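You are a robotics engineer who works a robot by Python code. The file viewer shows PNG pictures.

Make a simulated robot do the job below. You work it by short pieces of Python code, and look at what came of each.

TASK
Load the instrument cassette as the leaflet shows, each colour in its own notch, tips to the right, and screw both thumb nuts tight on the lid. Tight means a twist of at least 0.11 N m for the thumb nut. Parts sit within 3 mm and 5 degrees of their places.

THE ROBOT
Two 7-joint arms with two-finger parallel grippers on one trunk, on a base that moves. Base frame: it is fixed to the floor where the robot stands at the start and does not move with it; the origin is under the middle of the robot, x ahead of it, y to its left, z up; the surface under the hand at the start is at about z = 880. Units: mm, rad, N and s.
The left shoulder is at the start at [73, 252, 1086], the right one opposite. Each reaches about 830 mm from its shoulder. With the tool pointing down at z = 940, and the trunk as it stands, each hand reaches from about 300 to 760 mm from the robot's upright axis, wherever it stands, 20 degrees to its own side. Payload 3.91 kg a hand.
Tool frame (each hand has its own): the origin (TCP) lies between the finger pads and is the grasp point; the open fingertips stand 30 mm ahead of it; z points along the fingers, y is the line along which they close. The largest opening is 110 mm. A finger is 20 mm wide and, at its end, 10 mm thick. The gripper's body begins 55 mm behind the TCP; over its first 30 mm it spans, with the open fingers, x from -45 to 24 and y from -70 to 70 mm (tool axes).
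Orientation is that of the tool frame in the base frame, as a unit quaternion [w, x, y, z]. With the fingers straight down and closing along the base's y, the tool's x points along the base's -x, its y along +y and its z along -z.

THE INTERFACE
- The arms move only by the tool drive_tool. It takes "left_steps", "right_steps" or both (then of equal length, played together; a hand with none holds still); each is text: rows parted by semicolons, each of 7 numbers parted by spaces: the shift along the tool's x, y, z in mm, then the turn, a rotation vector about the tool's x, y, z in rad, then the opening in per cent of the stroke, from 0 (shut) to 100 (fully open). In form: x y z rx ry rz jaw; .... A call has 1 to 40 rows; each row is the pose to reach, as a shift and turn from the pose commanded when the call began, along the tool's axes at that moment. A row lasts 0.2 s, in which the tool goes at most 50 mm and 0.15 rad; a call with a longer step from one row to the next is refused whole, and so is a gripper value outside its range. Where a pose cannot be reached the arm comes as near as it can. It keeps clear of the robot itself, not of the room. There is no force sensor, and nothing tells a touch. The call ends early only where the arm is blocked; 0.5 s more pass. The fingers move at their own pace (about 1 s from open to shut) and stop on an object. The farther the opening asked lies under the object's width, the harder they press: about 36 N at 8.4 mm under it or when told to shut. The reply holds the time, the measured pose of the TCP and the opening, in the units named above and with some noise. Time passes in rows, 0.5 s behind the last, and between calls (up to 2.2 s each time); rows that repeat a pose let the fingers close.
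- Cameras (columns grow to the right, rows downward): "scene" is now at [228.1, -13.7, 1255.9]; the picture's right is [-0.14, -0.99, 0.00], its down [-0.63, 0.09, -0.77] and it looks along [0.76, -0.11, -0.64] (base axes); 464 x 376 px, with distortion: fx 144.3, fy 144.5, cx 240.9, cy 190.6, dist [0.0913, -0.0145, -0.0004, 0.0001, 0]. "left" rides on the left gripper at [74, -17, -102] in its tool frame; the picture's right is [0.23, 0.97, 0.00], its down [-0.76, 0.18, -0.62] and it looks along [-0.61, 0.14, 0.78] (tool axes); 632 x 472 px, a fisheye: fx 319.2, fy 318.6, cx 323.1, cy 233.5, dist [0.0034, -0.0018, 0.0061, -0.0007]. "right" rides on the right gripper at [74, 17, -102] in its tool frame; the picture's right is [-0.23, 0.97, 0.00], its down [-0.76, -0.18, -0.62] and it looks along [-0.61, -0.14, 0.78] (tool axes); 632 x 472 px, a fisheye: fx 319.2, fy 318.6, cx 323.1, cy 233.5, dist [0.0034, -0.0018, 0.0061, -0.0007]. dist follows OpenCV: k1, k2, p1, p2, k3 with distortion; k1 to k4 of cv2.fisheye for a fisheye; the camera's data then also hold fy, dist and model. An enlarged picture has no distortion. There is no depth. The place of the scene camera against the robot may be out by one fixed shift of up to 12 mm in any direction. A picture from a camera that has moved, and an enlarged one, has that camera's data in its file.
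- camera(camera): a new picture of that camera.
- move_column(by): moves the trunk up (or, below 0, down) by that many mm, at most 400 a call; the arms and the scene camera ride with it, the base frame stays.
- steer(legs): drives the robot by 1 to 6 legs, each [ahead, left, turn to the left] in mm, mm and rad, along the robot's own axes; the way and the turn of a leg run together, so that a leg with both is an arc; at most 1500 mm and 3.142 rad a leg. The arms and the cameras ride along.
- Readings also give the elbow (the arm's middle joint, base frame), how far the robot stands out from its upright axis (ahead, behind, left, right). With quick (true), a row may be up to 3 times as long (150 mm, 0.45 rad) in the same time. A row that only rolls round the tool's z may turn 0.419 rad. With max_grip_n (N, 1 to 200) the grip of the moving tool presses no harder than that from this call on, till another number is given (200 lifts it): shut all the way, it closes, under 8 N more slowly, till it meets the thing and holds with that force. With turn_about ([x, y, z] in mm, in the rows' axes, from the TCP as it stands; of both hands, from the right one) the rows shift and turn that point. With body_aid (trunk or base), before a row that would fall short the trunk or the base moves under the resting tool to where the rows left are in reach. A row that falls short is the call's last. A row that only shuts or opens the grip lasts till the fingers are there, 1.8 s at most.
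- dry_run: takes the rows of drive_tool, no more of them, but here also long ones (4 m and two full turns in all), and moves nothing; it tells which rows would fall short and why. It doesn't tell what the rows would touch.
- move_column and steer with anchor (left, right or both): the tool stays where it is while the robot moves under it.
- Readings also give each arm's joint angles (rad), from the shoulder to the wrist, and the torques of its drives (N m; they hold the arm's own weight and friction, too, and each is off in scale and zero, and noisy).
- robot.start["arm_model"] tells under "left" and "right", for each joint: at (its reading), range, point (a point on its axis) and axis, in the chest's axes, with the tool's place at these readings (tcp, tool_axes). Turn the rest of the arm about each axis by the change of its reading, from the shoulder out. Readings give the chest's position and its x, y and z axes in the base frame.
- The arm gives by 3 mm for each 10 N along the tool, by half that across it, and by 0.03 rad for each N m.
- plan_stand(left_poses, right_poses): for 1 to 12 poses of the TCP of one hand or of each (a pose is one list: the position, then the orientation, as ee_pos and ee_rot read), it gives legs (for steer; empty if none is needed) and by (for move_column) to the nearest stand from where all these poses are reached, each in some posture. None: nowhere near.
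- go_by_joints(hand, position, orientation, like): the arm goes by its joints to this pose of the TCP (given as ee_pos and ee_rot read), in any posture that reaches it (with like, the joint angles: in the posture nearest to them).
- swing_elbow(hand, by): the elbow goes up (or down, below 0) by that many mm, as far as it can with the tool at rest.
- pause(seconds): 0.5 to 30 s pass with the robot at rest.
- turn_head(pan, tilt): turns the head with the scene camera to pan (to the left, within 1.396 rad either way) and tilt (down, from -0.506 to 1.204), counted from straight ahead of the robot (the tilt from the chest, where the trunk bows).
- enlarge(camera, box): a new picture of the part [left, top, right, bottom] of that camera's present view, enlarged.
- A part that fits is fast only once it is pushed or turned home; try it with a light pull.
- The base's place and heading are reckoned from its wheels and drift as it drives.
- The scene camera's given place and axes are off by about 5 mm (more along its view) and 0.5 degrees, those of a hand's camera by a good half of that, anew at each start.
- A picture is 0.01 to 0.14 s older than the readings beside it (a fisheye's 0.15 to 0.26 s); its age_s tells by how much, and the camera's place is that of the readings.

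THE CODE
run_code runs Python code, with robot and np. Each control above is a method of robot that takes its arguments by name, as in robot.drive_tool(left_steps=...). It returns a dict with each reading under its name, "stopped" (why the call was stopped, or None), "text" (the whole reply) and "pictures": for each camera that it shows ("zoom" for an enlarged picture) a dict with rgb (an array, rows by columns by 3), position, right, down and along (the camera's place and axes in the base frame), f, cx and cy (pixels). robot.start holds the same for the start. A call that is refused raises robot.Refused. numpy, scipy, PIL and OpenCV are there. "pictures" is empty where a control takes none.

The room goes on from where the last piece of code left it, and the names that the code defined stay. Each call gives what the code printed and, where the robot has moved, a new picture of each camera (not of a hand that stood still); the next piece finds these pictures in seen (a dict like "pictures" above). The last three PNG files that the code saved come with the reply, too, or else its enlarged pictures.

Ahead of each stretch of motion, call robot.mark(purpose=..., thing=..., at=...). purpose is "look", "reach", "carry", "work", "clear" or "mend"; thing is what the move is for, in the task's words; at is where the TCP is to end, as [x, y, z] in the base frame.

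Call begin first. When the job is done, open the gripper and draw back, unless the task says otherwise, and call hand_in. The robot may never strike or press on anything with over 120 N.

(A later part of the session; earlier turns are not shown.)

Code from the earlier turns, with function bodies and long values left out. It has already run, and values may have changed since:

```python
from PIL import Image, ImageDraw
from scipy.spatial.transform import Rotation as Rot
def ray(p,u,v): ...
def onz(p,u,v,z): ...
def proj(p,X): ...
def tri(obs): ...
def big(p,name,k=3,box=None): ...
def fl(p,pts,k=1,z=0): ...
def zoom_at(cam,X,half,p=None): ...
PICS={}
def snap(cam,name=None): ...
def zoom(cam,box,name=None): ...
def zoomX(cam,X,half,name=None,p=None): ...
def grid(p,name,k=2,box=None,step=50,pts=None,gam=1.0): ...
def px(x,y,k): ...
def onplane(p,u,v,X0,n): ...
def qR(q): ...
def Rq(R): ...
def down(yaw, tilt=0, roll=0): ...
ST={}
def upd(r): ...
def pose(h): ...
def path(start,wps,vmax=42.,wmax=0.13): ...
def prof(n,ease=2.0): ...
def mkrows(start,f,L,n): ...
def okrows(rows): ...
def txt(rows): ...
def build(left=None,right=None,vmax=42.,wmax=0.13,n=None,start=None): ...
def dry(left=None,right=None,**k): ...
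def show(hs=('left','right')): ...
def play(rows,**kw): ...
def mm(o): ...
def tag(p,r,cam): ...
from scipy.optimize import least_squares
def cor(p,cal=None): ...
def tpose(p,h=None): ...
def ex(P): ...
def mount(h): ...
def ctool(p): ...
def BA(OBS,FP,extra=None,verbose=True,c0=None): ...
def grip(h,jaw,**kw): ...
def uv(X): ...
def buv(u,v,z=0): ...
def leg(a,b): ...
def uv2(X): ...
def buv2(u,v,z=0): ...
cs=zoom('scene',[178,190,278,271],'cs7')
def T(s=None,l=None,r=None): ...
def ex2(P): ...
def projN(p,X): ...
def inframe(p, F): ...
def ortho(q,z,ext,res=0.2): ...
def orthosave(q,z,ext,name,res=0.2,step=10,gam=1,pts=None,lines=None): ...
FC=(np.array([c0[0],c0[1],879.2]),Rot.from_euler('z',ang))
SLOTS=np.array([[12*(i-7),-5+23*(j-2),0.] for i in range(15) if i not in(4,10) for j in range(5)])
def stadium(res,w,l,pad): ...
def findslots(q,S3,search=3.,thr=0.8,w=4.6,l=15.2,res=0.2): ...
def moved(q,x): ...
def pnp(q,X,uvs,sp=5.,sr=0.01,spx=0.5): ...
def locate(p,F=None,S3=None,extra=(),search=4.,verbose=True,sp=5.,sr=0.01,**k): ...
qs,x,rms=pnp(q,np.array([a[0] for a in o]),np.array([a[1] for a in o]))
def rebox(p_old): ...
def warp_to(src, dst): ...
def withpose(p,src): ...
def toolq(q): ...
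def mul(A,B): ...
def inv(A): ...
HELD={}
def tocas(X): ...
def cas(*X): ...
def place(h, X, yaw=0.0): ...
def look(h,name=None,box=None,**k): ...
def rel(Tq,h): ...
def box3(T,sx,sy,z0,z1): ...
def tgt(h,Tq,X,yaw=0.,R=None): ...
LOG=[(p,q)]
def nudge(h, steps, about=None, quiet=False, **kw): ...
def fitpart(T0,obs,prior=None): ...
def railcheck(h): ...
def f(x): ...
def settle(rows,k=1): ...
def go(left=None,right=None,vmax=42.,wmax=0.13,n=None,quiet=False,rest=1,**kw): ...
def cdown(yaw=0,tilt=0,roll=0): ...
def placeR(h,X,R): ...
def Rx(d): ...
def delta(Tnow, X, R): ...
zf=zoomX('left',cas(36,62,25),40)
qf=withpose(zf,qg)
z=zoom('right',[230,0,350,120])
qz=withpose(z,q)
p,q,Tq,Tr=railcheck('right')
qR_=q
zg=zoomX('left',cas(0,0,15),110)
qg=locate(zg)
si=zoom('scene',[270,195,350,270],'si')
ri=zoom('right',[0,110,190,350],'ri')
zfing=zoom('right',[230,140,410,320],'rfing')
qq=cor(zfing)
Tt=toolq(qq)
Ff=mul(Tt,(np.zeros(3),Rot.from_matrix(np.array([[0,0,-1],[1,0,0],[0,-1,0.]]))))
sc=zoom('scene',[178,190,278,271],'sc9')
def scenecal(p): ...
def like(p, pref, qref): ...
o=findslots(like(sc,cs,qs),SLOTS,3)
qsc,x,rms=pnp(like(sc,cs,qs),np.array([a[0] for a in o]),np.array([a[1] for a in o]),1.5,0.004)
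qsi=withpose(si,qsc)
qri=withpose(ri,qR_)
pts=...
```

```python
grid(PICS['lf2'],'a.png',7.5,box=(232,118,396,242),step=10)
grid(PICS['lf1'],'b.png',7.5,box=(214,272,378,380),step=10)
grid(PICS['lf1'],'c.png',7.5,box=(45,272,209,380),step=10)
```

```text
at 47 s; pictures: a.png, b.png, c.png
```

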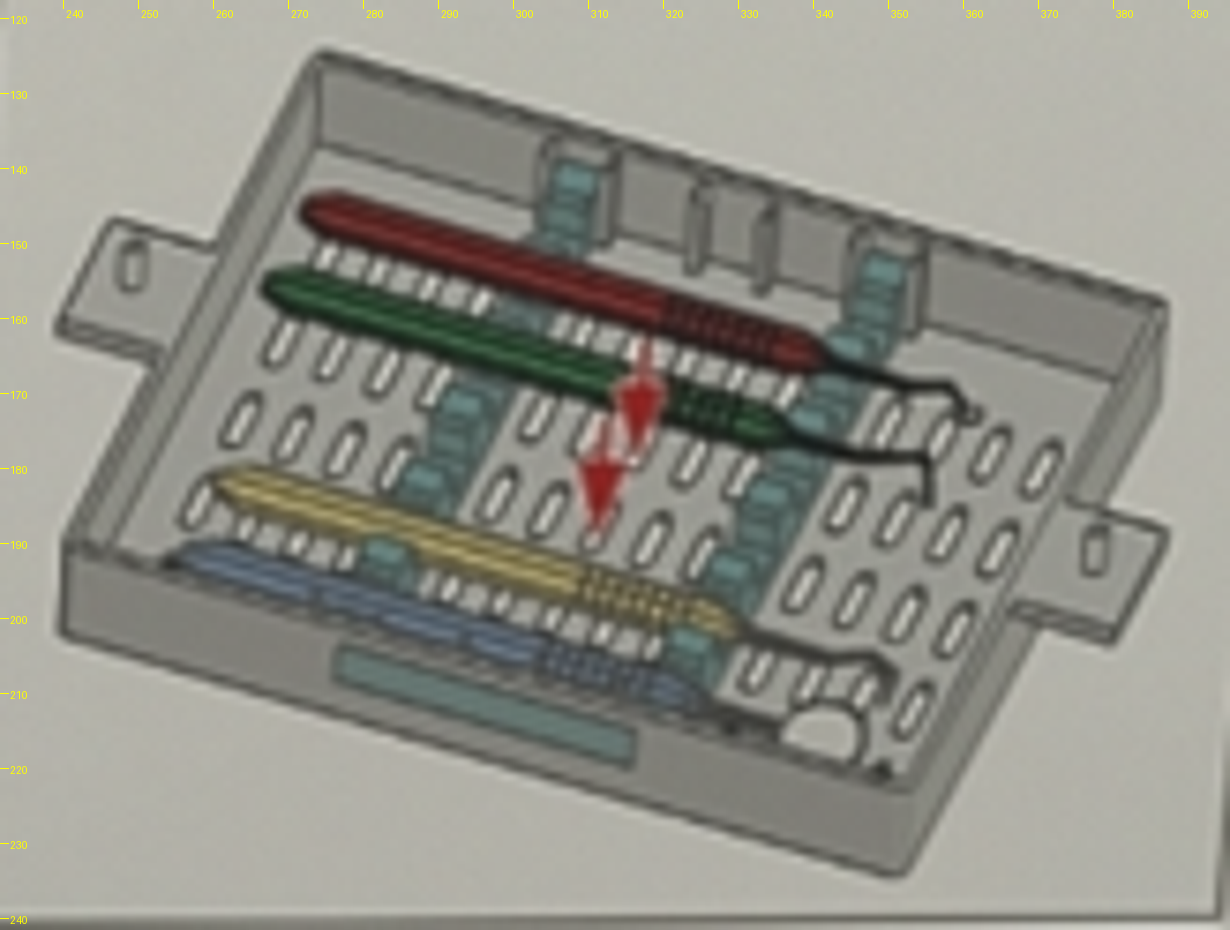

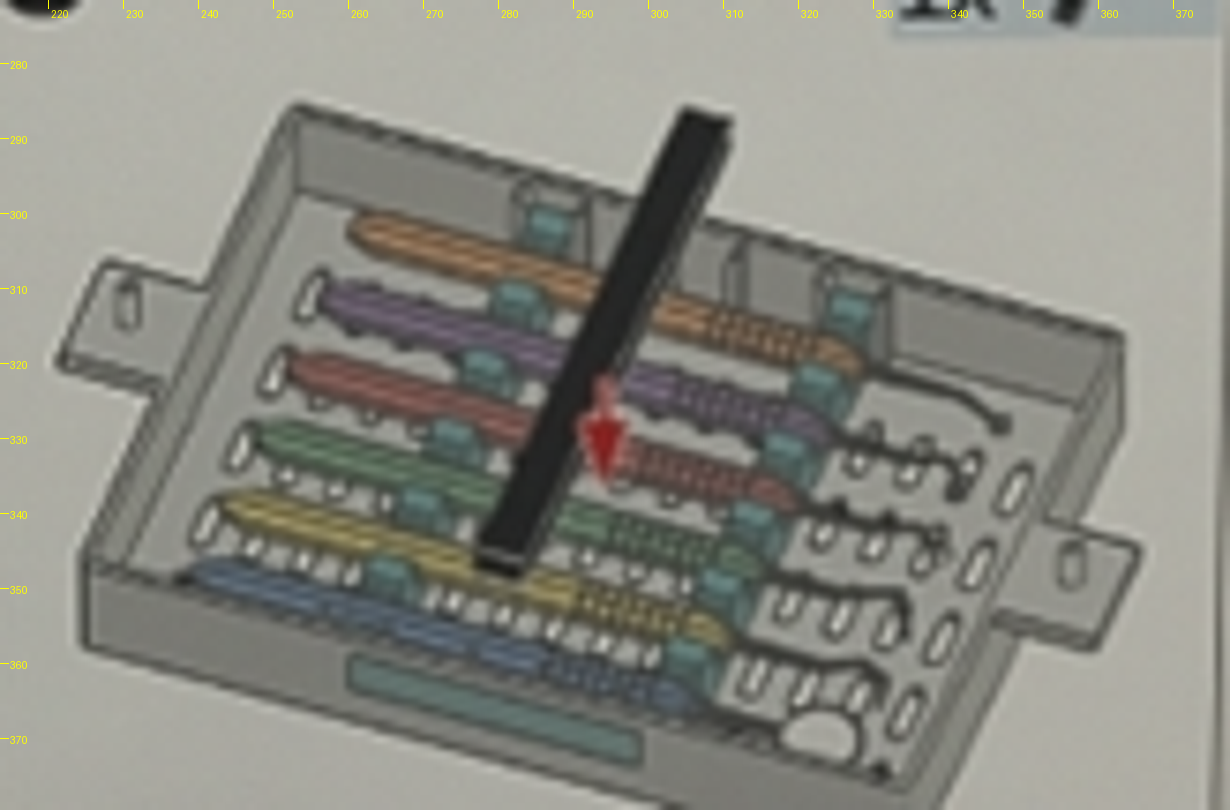

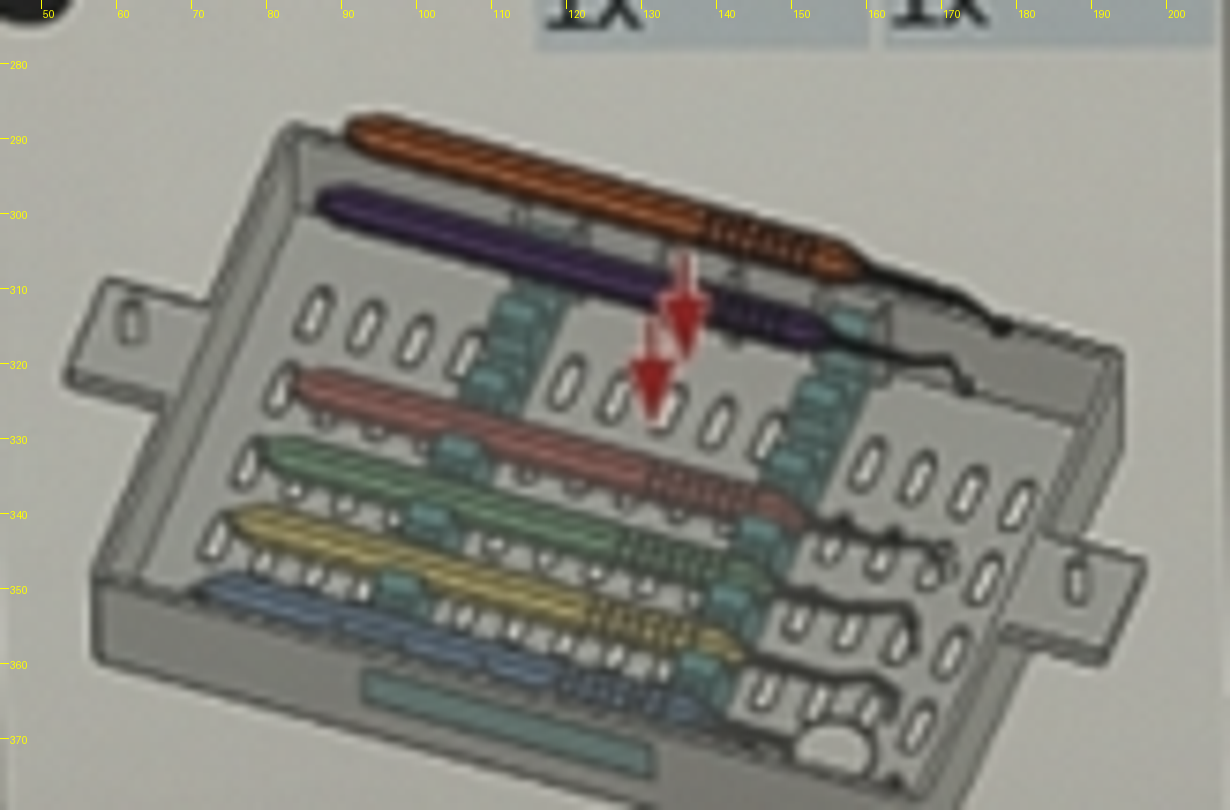

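```python
def fitdraw(prs):
    X=np.array([a for a,b in prs],float);u=np.array([b for a,b in prs],float)
    A=np.linalg.lstsq(np.c_[X,np.ones(len(X))],u,rcond=None)[0].T
    pj=lambda x,X:(np.c_[X,np.ones(len(X))]@x[:8].reshape(2,4).T)/(1+(np.c_[X,np.ones(len(X))]@x[:8].reshape(2,4).T-600)@x[8:]*1e-4)[:,None]
    s=least_squares(lambda x:(pj(x,X)-u).ravel(),np.r_[A.ravel(),0,0]);print('rms',np.sqrt(np.mean(s.fun**2)))
    return lambda X:pj(s.x,np.atleast_2d(X))[0]
def solveXZ(f,Y,uv_): return least_squares(lambda x:f([x[0],Y,x[1]])-uv_,[0,10.]).x
r_=25.5
f4=fitdraw([([-98.4,68.3,r_],(322,54)),([98.4,68.3,r_],(1164,303)),([-98.4,-68.3,r_],(68,543)),([98.4,-68.3,r_],(905,790)),([-99,-69,-1.5],(63,632)),([99,-69,-1.5],(897,876)),([-97.3,67.2,0],(319,146)),
 ([84,40.65,0],(1043,468)),([84,17.65,0],(1000,549)),([84,-5.35,0],(957,630)),([84,-28.35,0],(913,710)),([48,17.65,0],(847,505)),([48,-5.35,0],(801,586)),([-84,-5.35,0],(240,420)),([-84,-28.35,0],(197,501)),([-84,17.65,0],(283,338)),([-24,-5.35,0],(497,495))])
NY=dict(blue=-52,yellow=-31.2,green=-10.4,red=10.4,purple=31.2,orange=52)
for c,a,b in(('yellow',(211,481),(743,627)),('red',(301,208),(826,360)),('green',(263,286),(789,435))):
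    A=solveXZ(f4,NY[c],a);B=solveXZ(f4,NY[c],b);print(c,A,B,(A+B)/2)
f6=fitdraw([([-98.4,68.3,r_],(299,107)),([98.4,68.3,r_],(1121,336)),([-98.4,-68.3,r_],(87,559)),([-99,-69,-1.5],(85,645)),([-97.3,67.2,0],(298,191)),
 ([84,40.65,0],(1015,490)),([84,17.65,0],(978,564)),([84,-5.35,0],(941,639)),([84,-28.35,0],(904,713)),([-84,-5.35,0],(241,448)),([-84,-28.35,0],(206,522)),([-84,17.65,0],(276,372)),([-84,40.65,0],(311,297))])
for c,a,b in(('orange',(347,227),(866,368)),('purple',(318,296),(833,436)),('red',(286,366),(801,502)),('yellow',(221,505),(733,640))):
    A=solveXZ(f6,NY[c],a);B=solveXZ(f6,NY[c],b);print(c,A,B,(A+B)/2)
orthosave(qsi,15.2,(155,345,-85,105),'a.png',res=0.16)
lb=onz(inframe(cor(cs),FC)|{k:qs[k] for k in('position','right','down','along')},*px(700,147,2.7),-1.5);print('leaflet foot',lb)
qlf=withpose(PICS['lf1'],qs);l0=onz(qs,*px(410,149,2.7),-1.5);print(l0,'top',onplane(qlf,*px(39,84,2.7),l0,np.array([1.,0,0])))
```

```text
rms 1.092111601061181
yellow [-80.38  11.  ] [44.61 14.13] [-17.89  12.56]
red [-79.12  49.9 ] [43.61 50.68] [-17.76  50.29]
green [-78.95  48.9 ] [44.18 50.64] [-17.38  49.77]
rms 1.0389485400955059
orange [-80.25  11.36] [43.61 12.14] [-18.32  11.75]
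purple [-79.51  11.68] [43.6  12.29] [-17.96  11.99]
red [-79.5   11.32] [43.77 13.07] [-17.86  12.2 ]
yellow [-79.79  10.55] [43.15 12.08] [-18.32  11.32]
leaflet foot [ 14.09 140.26  -1.5 ]
[-74.23 140.88  -1.5 ] top [-74.23 293.75 260.74]
at 47 s; pictures: a.png
```

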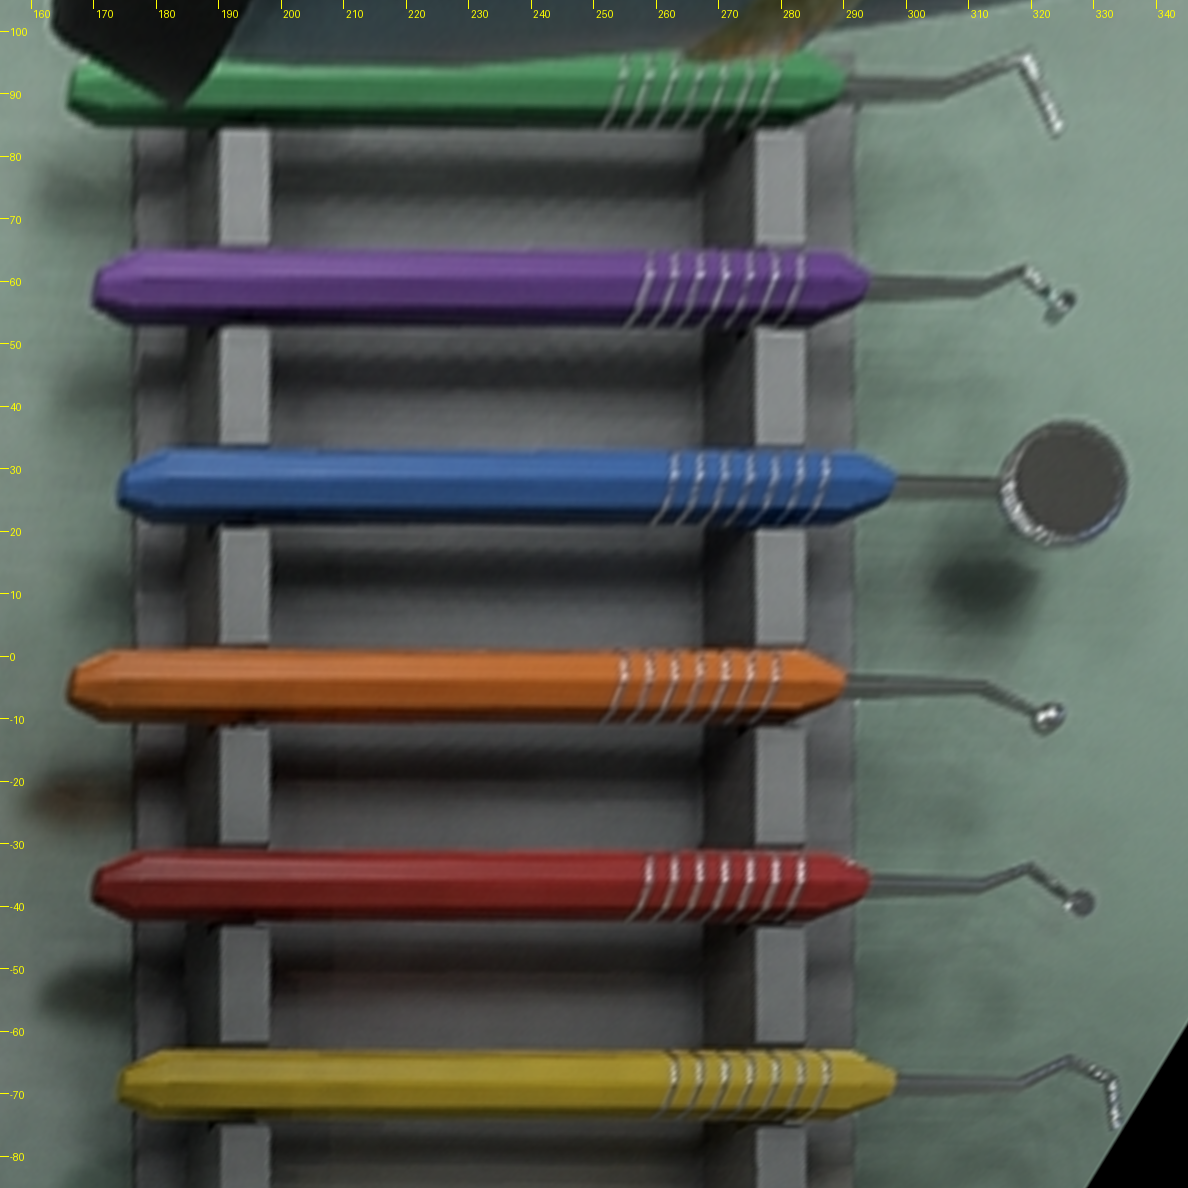

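```python
print(tri([(qsi,*px(562,850,2.7)),(qri,*px(143,192,2))]),tri([(qsi,*px(519,852,2.7)),(qri,*px(191,178,2))]))
print(tri([(qsi,*px(440,641,2.7)),(qri,*px(548,500,2))]),tri([(qsi,*px(488,641,2.7)),(qri,*px(511,515,2))]))
sb=zoom('scene',[70,200,170,281],'sb');qsb=withpose(sb,qsc);grid(sb,'a.png',2.5,gam=0.7)
lb=zoom('left',[410,60,540,220],'lb');qlb=withpose(lb,qg);grid(lb,'b.png',1.9,gam=0.7)
```

```text
(array([198.04, -85.76,  14.08]), array([0.1, 0.1])) (array([189.9 , -85.84,  14.57]), array([0.3, 0.3]))
(array([187.43, -43.61,  16.25]), array([0.1, 0.1])) (array([198.28, -42.25,  13.72]), array([0.2, 0.2]))
at 47 s; pictures: a.png, b.png
```

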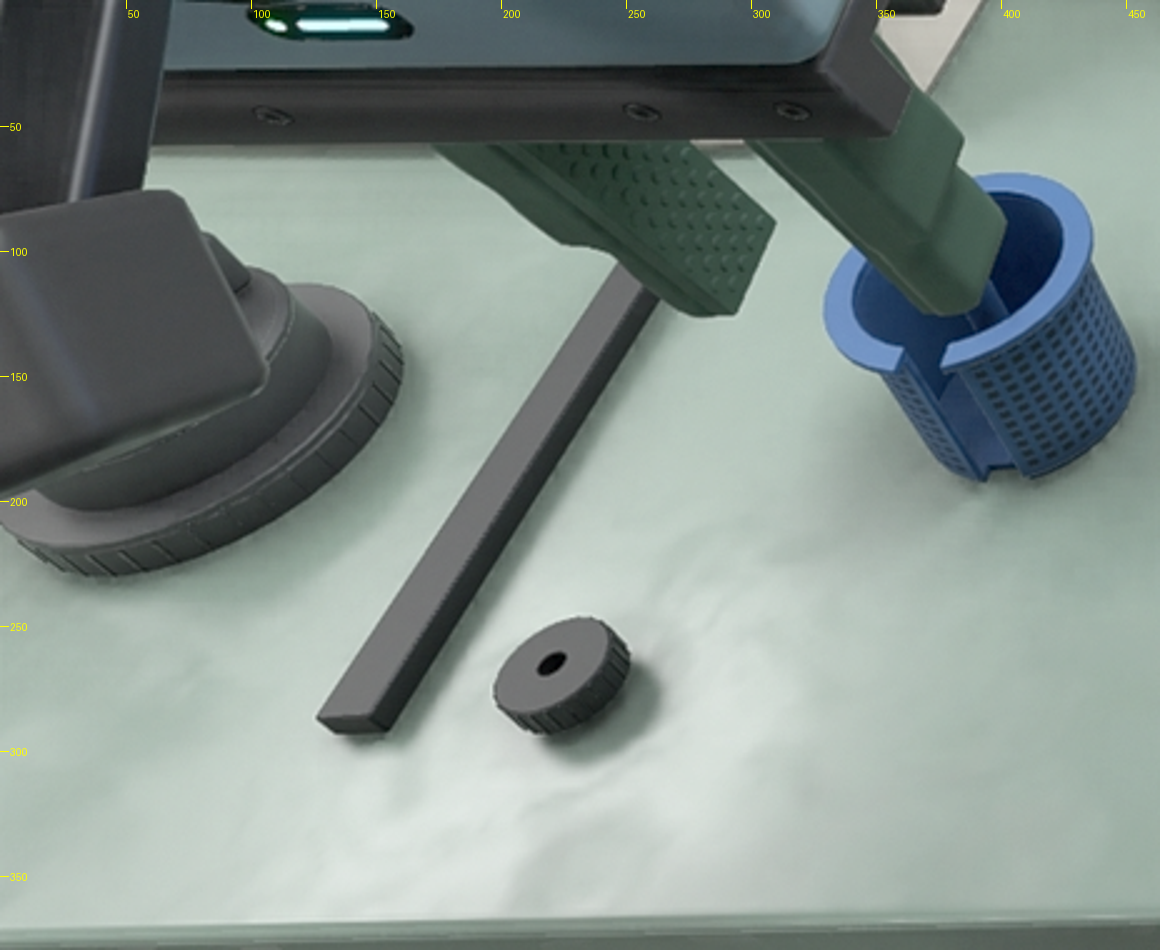

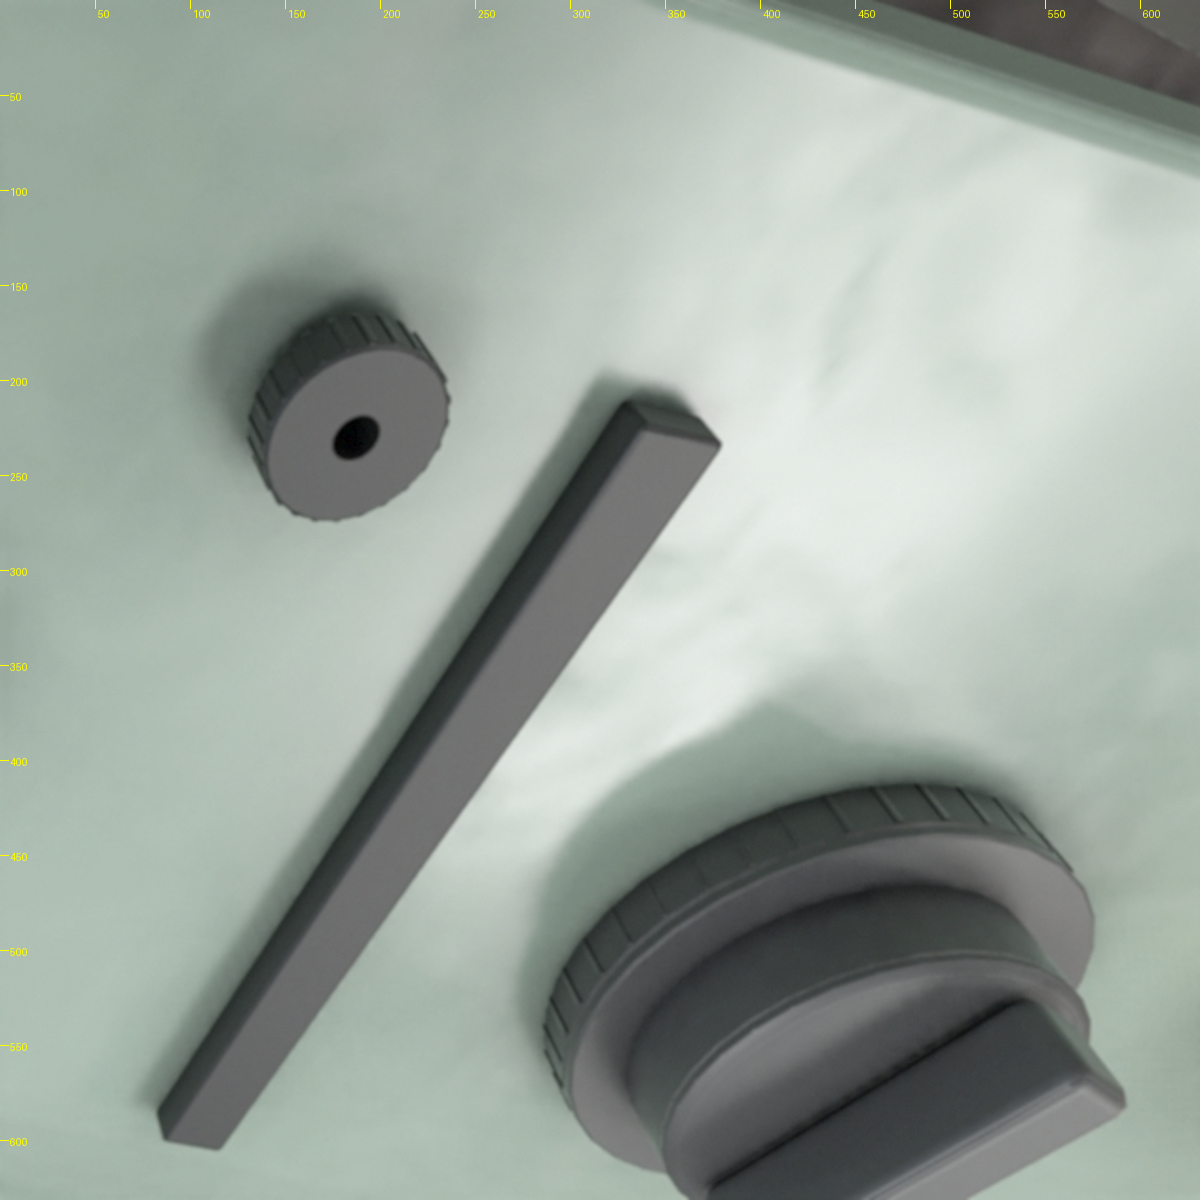

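```python
b1=tri([(qsb,*px(316,718,2.5)),(qlb,*px(722,444,1.9))]);b2=tri([(qsb,*px(373,714,2.5)),(qlb,*px(645,430,1.9))]);b3=tri([(qsb,*px(389,731,2.5)),(qlb,*px(625,402,1.9))])
n1=tri([(qsb,*px(551,663,2.5)),(qlb,*px(356,438,1.9))]);print(b1,b2,b3,n1,sep='\n')
zt_=(b1[0][2]+b2[0][2])/2
f1=onz(qlb,*px(220,1149,1.9),zt_);f2=onz(qlb,*px(165,1140,1.9),zt_);print(f1,f2)
BARc=(b1[0]+b2[0]+f1+f2)/4;dv=f1+f2-b1[0]-b2[0];BARyaw=np.arctan2(-dv[0],dv[1]);print(BARc,np.degrees(BARyaw),np.linalg.norm(dv)/2)
print('cap edge',onz(qlb,*px(545,1030,1.9),3),onz(qsb,*px(404,365,2.5),3))
RACK=dict(yellow=(236.2,-68.3),red=(232,-36.5),orange=(228.2,-4.5),blue=(236.2,27.4),purple=(232,59.3),green=(228.1,91.2))
RI=cdown(-np.pi/2)
pr_,Rr_=pose('right');pl_,Rl_=pose('left')
hb=cas(178.3,27.4,72)
Rr=[(pr_+[0,0,50],Rr_,20),(cas(110,15,105),cdown(-0.9),20),(hb,RI,mm(22))]
RL=cdown(BARyaw,0.1);hL=cas(BARc[0]+3,BARc[1]-5,100)
L=[(cas(-250,-35,145),cdown(0,0.15),30),(hL,RL,mm(32))]
dry(L,Rr)
for nm,X in(('blue in',[-76,-52,45]),('orange in',[-72,52,45]),('green rack',[240,91,43]),('yellow rack',[248,-68,43])):
    print(nm,robot.plan_stand(right_poses=[list(cas(*X))+Rq(RI)])['text'])
```

```text
(array([-321.2 ,  -77.74,    3.36]), array([0.6, 0.6]))
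(array([-312.42,  -75.77,    0.15]), array([0.9, 0.9]))
(array([-311.21,  -76.78,   -5.48]), array([0.7, 0.7]))
(array([-273.33,  -68.81,    8.16]), array([0.4, 0.4]))
[-326.11   57.39    1.75] [-315.08   57.89    1.75]
[-318.7    -9.55    1.75] 1.6157831520341024 134.44807747530902
cap edge [-364.06   15.19    3.  ] [-360.53   13.88    3.  ]
18 rows: every row is in reach
blue in legs: []
by: 0.0
orange in legs: [[0.0, 0.0, 0.262]]
by: 0.0
green rack legs: []
by: 0.0
yellow rack legs: []
by: 0.0
at 47 s; pictures: scene
```

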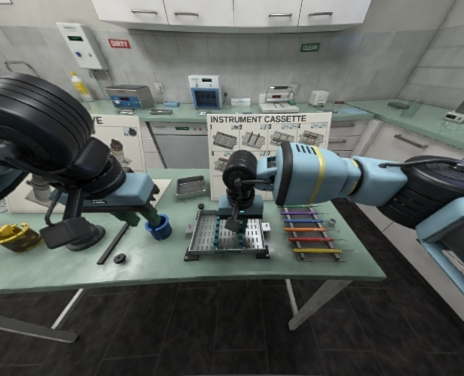

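```python
for tl in(0,-0.15,-0.3):
    Rt=cdown(-np.pi/2,tl);tip=cas(-72,52,14);pp=tip-Rt.apply([0,0,31])
    print(tl);dry(left=[(hL,RL,30),(hL,RL,30),(hL,RL,30)],right=[(cas(60,0,120),cdown(-1.2),20),(pp+[0,0,40],Rt,20),(pp,Rt,20)])
```

```text
0
18 rows: every row is in reach
-0.15
18 rows: every row is in reach
-0.3
19 rows: every row is in reach
at 47 s; pictures: scene
```

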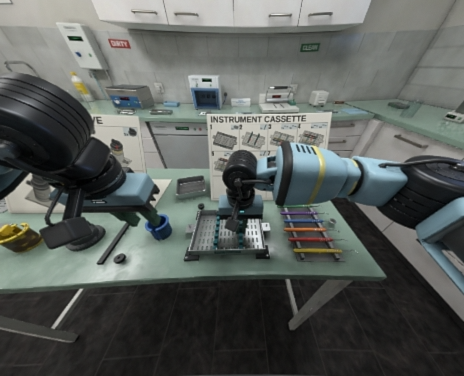

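```python
robot.mark(purpose='clear',thing='right notched rail',at=list(pr_+[0,0,50]))
nudge('right',[(0,0,1.5,0,0,0,12),(0,0,2,0,0,0,20)],quiet=True)
pr_,Rr_=pose('right')
Rr=[(pr_+[0,0,50],Rr_,20),(cas(110,15,105),cdown(-0.9),20),(hb,RI,mm(22))]
robot.mark(purpose='reach',thing='blue instrument',at=list(hb))
go(L,Rr,wmax=0.14,rest=2)
zi=zoom('right',[130,0,510,300],'ri1');qi=inframe(cor(zi),FC)
orthosave(qi,15.2,(150,290,-85,105),'a.png',res=0.16,gam=0.8,pts=[(x-62,y) for x,y in RACK.values()])
print(toolq(qi)[0],tocas(pose('right')[0]))
```

```text
t 52.2 rows 20
left [ 952.9 -428.8  978.7] yaw,tilt,roll [80.51  5.48 -0.28] open 32.9 q [2.218, 1.215, -1.454, 2.039, -1.503, 1.688, -2.267]
right [1446.7 -487.3  949.5] yaw,tilt,roll [-11.48  -0.39   0.42] open 22.0 q [2.244, 0.62, -1.602, 1.803, -1.45, 1.585, -0.398]
[178.54  27.1   69.15] [176.94  26.05  70.3 ]
at 52 s; pictures: scene, right, left, a.png
```

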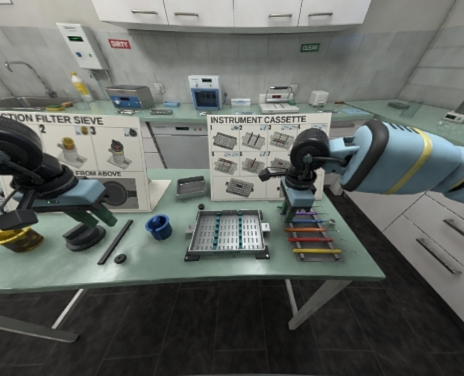

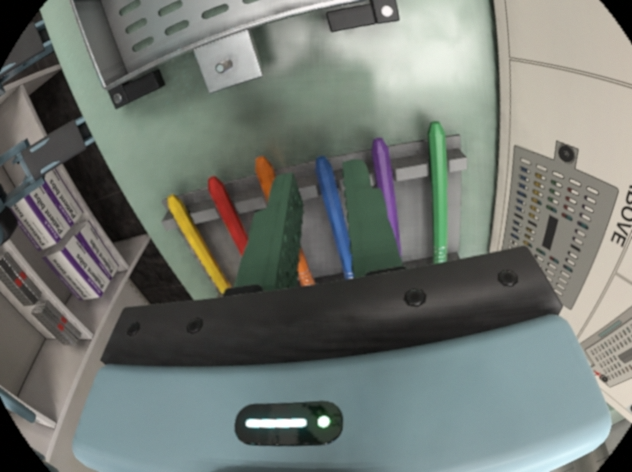

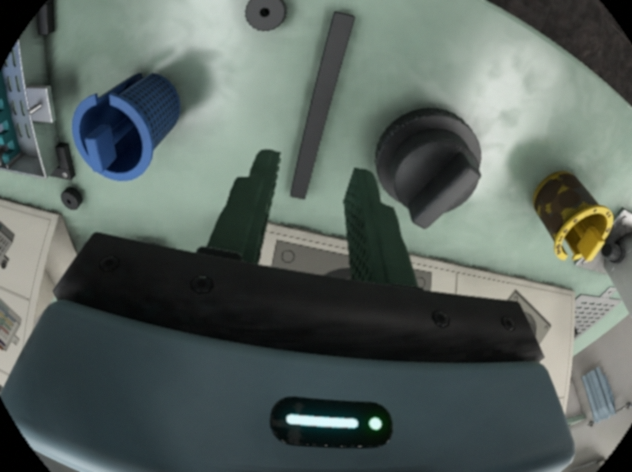

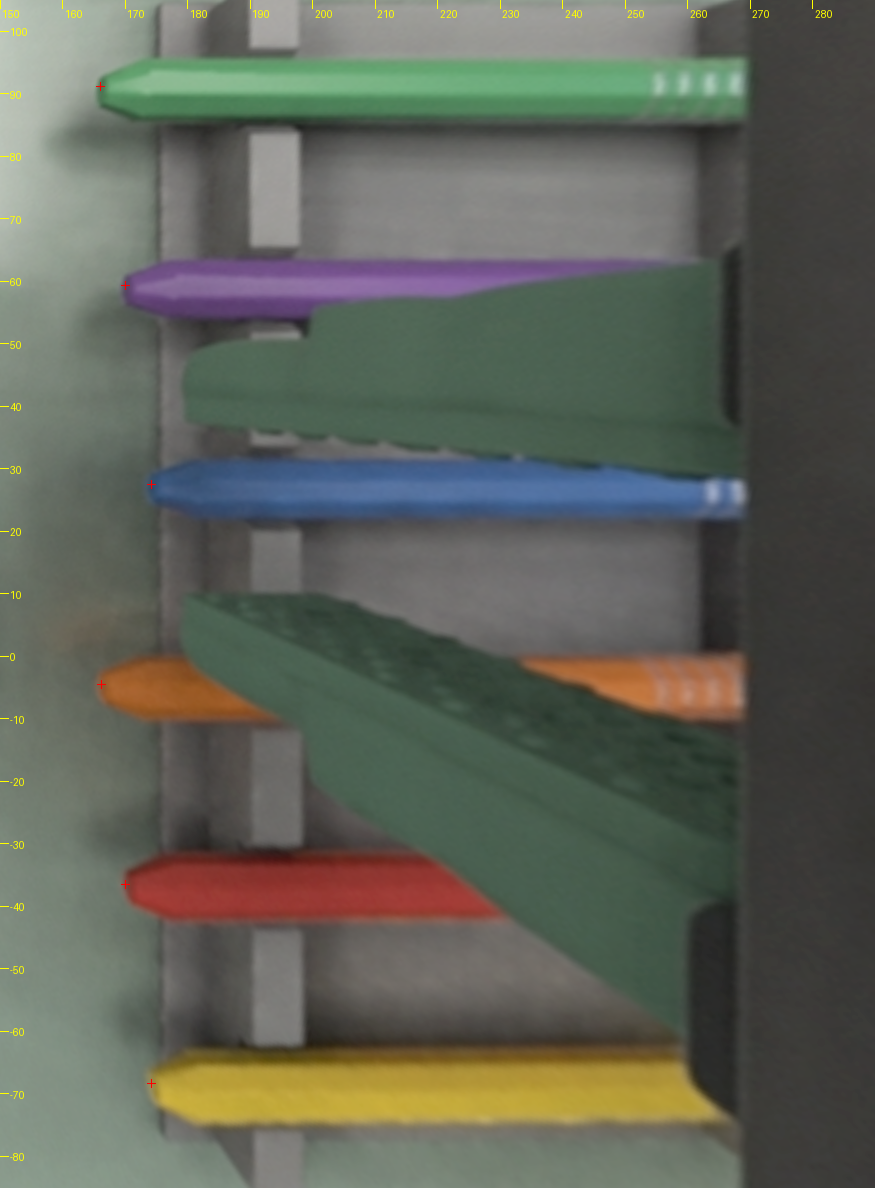

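```python
HUE=dict(yellow=(1,0.7,-1.7),red=(2,-1,-1),orange=(1.5,-0.2,-1.3),blue=(-1.3,-0.2,1.5),purple=(0.5,-1.5,1),green=(-1,1.6,-0.6))
HW=9.0
def chroma(a,c):
    a=a.astype(np.float32);d=np.array(HUE[c],np.float32);d/=np.linalg.norm(d);return (a@d)/(a.sum(-1)+30)
def cross(v,t,i,step):
    while 0<=i+step<len(v) and v[i+step]>t:i+=step
    if not 0<=i+step<len(v):return None
    return i+step*(v[i]-t)/(v[i]-v[i+step])
def silw(q,Y,z):
    a=np.arctan2(abs(q['position'][1]-Y),q['position'][2]-z);b=a%(np.pi/4)
    return HW/np.cos(np.pi/8)*np.cos(b-np.pi/8)/np.cos(a)
def axis_obs(q,c,Y,z,xs,tol=0.8,res=0.1):
    out=[];H,W=q['rgb'].shape[:2]
    for X in xs:
        u,v=projN(q,[X,Y,z])[0]
        if not(15<u<W-15 and 15<v<H-15):continue
        g=chroma(ortho(q,z,(X-1,X+1,Y-11,Y+11),res),c).mean(1);m=len(g)//2
        lv=np.median(g[m-30:m+30])
        if lv<0.055:continue
        i=m-30+int(np.argmax(g[m-30:m+30]));a=cross(g,lv*0.5,i,-1);b=cross(g,lv*0.5,i,1)
        if a is None or b is None or abs((b-a)*res-silw(q,Y,z))>tol:continue
        out.append((np.array([X,Y+11-(a+b)/2*res,z]),(b-a)*res-silw(q,Y,z)))
    return out
def butt_obs(q,c,X,Y,z,sgn=-1,res=0.1):
    g=chroma(ortho(q,z,(X-8,X+8,Y-0.8,Y+0.8),res),c).mean(0)
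    if sgn>0:g=g[::-1]
    lv=np.median(g[115:150]);bg=np.median(g[:30])
    if lv<0.055 or lv-bg<0.04:return None
    a=cross(g,(lv+bg)/2,125,-1)
    if a is None:return None
    Xs=X-8+a*res if sgn<0 else X+8-res-a*res
    r=2.2 if sgn<0 else 1.8
    return Xs-sgn*r*abs(q['position'][0]-Xs)/(q['position'][2]-z)
ONRACK=set(RACK);RZ=15.2
def racklocate(p,skip=(),verbose=True):
    q0=q=inframe(cor(p),FC)
    for it in range(2):
        L_=[];B=[]
        for c in ONRACK-set(skip):
            x,y=RACK[c]
            for X,e in axis_obs(q,c,y,RZ,[202,210,218,226,234,242,249]): L_.append((c,y,projN(q,X)[0],e))
            u,v=projN(q,[x-62,y,RZ])[0]
            if 10<u<622 and 10<v<622:
                b=butt_obs(q,c,x-62,y,RZ)
                if b is not None and abs(b-(x-62))<4:B.append((x-62,projN(q,[b,y,RZ])[0]))
        def f(x):
            qq=moved(q0,x)
            return np.r_[[(onz(qq,*uv_,RZ)[1]-y)/0.25 for c,y,uv_,e in L_],[(onz(qq,*uv_,RZ)[0]-xb)/0.3 for xb,uv_ in B],(x[:3]-RBIAS[:3])/1.2,(x[3:]-RBIAS[3:])/0.002]
        s=least_squares(f,np.zeros(6),loss='soft_l1',x_scale=[1,1,1,.005,.005,.005]);q=moved(q0,s.x)
    if verbose:print('rack fit',{c:sum(l[0]==c for l in L_) for c in ONRACK},'butts',len(B),'shift',s.x[:3],np.degrees(s.x[3:]),'rms',np.sqrt(np.mean(s.fun**2)).round(2),'width err',np.mean([l[3] for l in L_]).round(2))
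    return q
RBIAS=np.zeros(6)
for c,(x,y) in RACK.items():
    o=axis_obs(qsi,c,y,RZ,[202,210,218,226,234,242,249]);print(c,len(o),np.mean([a[0][1] for a in o]).round(2),np.mean([a[1] for a in o]).round(2),butt_obs(qsi,c,x-62,y,RZ),butt_obs(qsi,c,x+62,y,RZ,1))
qi=racklocate(zi);Tq=toolq(qi);print(Tq[0],(FC[1]*Tq[1]*RI.inv()).as_rotvec()*57.3)
```

```text
yellow 7 -68.39 -0.37 174.68954832353364 296.7850245472734
red 7 -36.53 -0.51 170.97751238264237 292.5902711448018
orange 7 -4.64 -0.42 166.88679186258224 288.6359294707835
blue 3 27.48 -0.5 174.91430019986183 296.5972446436571
purple 5 59.21 -0.68 170.9973276303607 292.52670599224336
numpy/_core/fromnumeric.py:3860: RuntimeWarning: Mean of empty slice.
  return _methods._mean(a, axis=axis, dtype=dtype,
numpy/_core/_methods.py:144: RuntimeWarning: invalid value encountered in scalar divide
  ret = ret.dtype.type(ret / rcount)
green 0 nan nan 166.9275581661763 288.4512777137097
rack fit {'red': 2, 'blue': 5, 'purple': 0, 'green': 6, 'yellow': 4, 'orange': 0} butts 6 shift [-0.59  0.75  0.33] [-0.03 -0.   -0.12] rms 0.52 width err -0.08
[177.91  27.65  69.49] [ 0.34  0.38 -0.37]
at 52 s; pictures: none, as the robot has not moved
```

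```python
RACK=dict(yellow=(235.75,-68.4),red=(231.8,-36.5),orange=(227.75,-4.6),blue=(235.75,27.35),purple=(231.75,59.25),green=(227.7,91.15))
HL=60.9
def racklocate(p,skip=(),verbose=True):
    q0=q=inframe(cor(p),FC)
    for it in range(2):
        L_=[];B=[]
        for c in ONRACK-set(skip):
            x,y=RACK[c]
            for X,e in axis_obs(q,c,y,RZ,[182,202,210,218,226,234,242,249]): L_.append((c,y,projN(q,X)[0],e))
            u,v=projN(q,[x-HL,y,RZ])[0]
            if 10<u<622 and 10<v<622:
                b=butt_obs(q,c,x-HL,y,RZ)
                if b is not None and abs(b-(x-HL))<4:B.append((x-HL,projN(q,[b,y,RZ])[0]))
        def f(x):
            qq=moved(q0,x)
            return np.r_[[(onz(qq,*uv_,RZ)[1]-y)/0.25 for c,y,uv_,e in L_],[(onz(qq,*uv_,RZ)[0]-xb)/0.3 for xb,uv_ in B],(x[:3]-RBIAS[:3])/1.2,(x[3:]-RBIAS[3:])/0.002]
        s=least_squares(f,np.zeros(6),loss='soft_l1',x_scale=[1,1,1,.005,.005,.005]);q=moved(q0,s.x)
    if verbose:print('rack fit',{c:sum(l[0]==c for l in L_) for c in ONRACK},'butts',len(B),'shift',s.x[:3],np.degrees(s.x[3:]),'rms',np.sqrt(np.mean(s.fun**2)).round(2))
    return q
RIc=FC[1].inv()*RI
def fix(h,Tq,X,R):  # pose to command so that the tool, seen at Tq, gets to (X,R) in the cassette frame
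    return mul(pose(h),mul(inv(Tq),(np.array(X,float),R)))
def tinfo(Tq,R=None): print('tool',Tq[0],'rot',np.degrees((Tq[1]*(R or RIc).inv()).as_rotvec()))
qi=racklocate(zi);Tq=toolq(qi);tinfo(Tq)
robot.mark(purpose='reach',thing='blue instrument',at=list(cas(178.3,27.35,42.8)))
go(right=[(*fix('right',Tq,[178.3,27.35,42.8],RIc),mm(18),14)],rest=2)
zi=zoom('right',[130,0,510,300],'ri2');qi=racklocate(zi);Tq=toolq(qi);tinfo(Tq);print(tocas(pose('right')[0]))
z=zoom('right',[240,110,400,250]);grid(z,'a.png',1.5,gam=0.7)
```

```text
rack fit {'red': 3, 'blue': 6, 'purple': 1, 'green': 7, 'yellow': 5, 'orange': 0} butts 6 shift [0.06 0.8  0.23] [-0.04 -0.04 -0.14] rms 0.46
tool [178.62  27.65  69.44] rot [ 0.24  0.41 -0.4 ]
t 53.6 rows 5
right [1447.4 -487.4  922.3] yaw,tilt,roll [-10.91   0.15  -0.33] open 18.2 q [2.201, 0.613, -1.625, 1.799, -1.489, 1.559, -0.403]
rack fit {'red': 4, 'blue': 3, 'purple': 3, 'green': 4, 'yellow': 7, 'orange': 1} butts 6 shift [-0.12  0.38  0.25] [ 0.03 -0.   -0.24] rms 0.7
tool [177.72  27.94  43.02] rot [-0.38 -0.12  0.02]
[177.65  26.09  43.1 ]
at 54 s; pictures: scene, right, a.png
```

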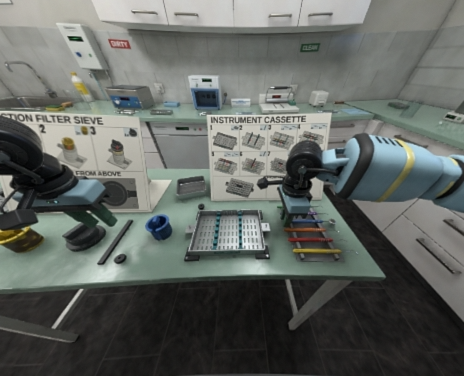

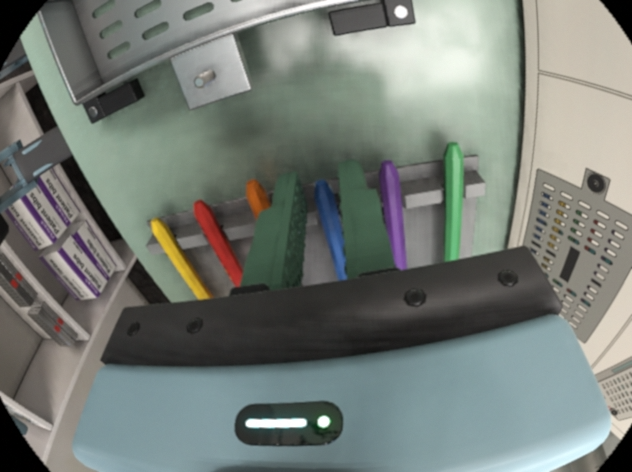

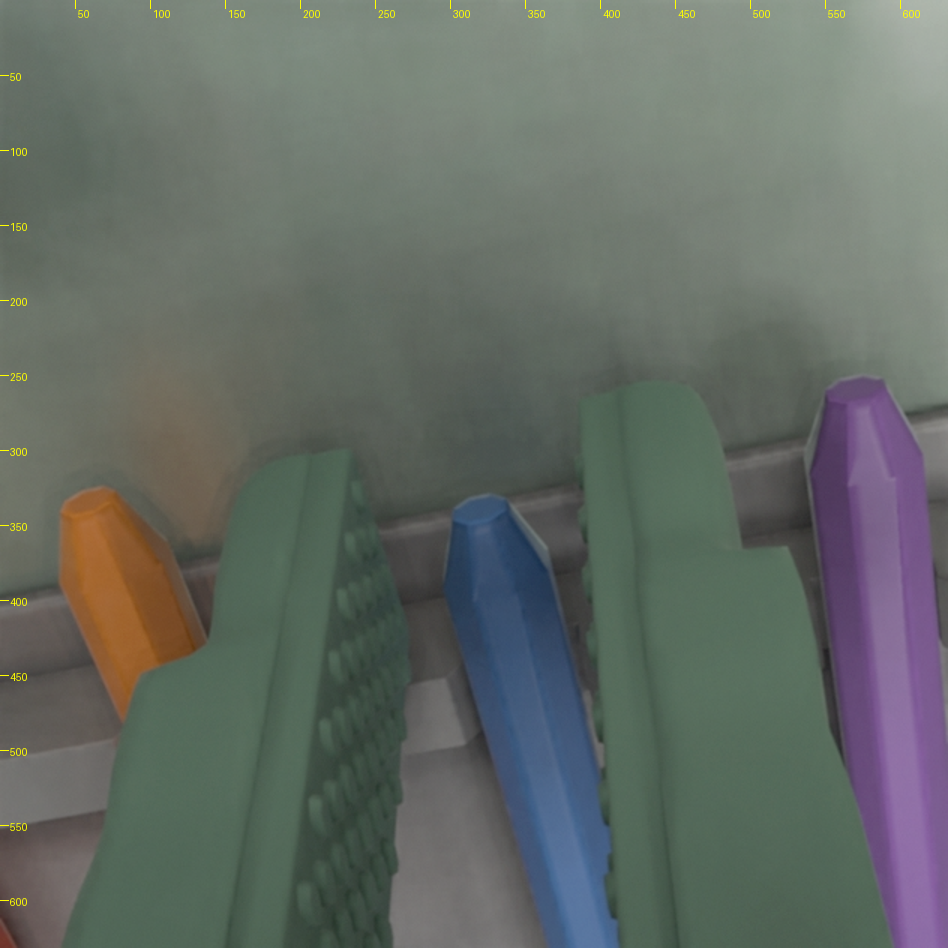

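```python
nudge('right',[(1.2,-0.5,-0.2,0,0,0,10),(1.2,-0.5,-0.2,0,0,0,0)]+[(1.2,-0.5,-0.2,0,0,0,0)]*3)
zi=zoom('right',[130,0,510,300],'ri3');qi=racklocate(zi,skip=['blue']);Tq=toolq(qi);tinfo(Tq)
z0=zoom('right',[240,110,400,270])
def hold(c,Tq):
    x,y=RACK[c];H=mul(inv(Tq),(np.array([x,y,RZ]),Rot.identity()))
    # the pads centre the handle and line it up with the tool's x-z plane
    ax=H[1].apply([1,0,0]);ax[1]=0;ax/=np.linalg.norm(ax);yy=np.array([0,np.sign(H[1].apply([0,1,0])[1]),0.])
    p=H[0].copy();p[1]=-0.1;HELD['right']=(p,Rot.from_matrix(np.c_[ax,yy,np.cross(ax,yy)]));print('handle in tool',H[0],ax);ONRACK.discard(c)
hold('blue',Tq)
robot.mark(purpose='carry',thing='blue instrument',at=list(cas(-75,-52,70)))
nudge('right',[(0,0,4),(-1,0,14),(-3,0,26),(-5,0,32),(-5,0,32),(-5,0,32)])
z1=zoom('right',[240,110,400,270]);Image.fromarray(np.hstack([z0['rgb'],z1['rgb']])).save('a.png')
zs_=zoom('scene',[270,185,350,250]);grid(zs_,'b.png',2.5)
```

```text
t 54.7
right [1448.1 -487.7  920.7] yaw,tilt,roll [-10.91   0.15  -0.33] open 8.0 q [2.201, 0.616, -1.625, 1.805, -1.491, 1.557, -0.403]
rack fit {'red': 5, 'blue': 0, 'purple': 7, 'green': 3, 'yellow': 7, 'orange': 1} butts 5 shift [ 0.61 -0.04 -0.23] [ 0.04 -0.02 -0.17] rms 0.58
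tool [178.31  27.03  43.05] rot [-0.27 -0.15  0.15]
handle in tool [-57.37   0.3   28.  ] [-1.  0.  0.]
t 56.0
right [1443.  -488.6  956.4] yaw,tilt,roll [-10.91   0.15  -0.33] open 8.0 q [2.246, 0.602, -1.587, 1.791, -1.438, 1.613, -0.398]
at 56 s; pictures: scene, right, a.png, b.png
```

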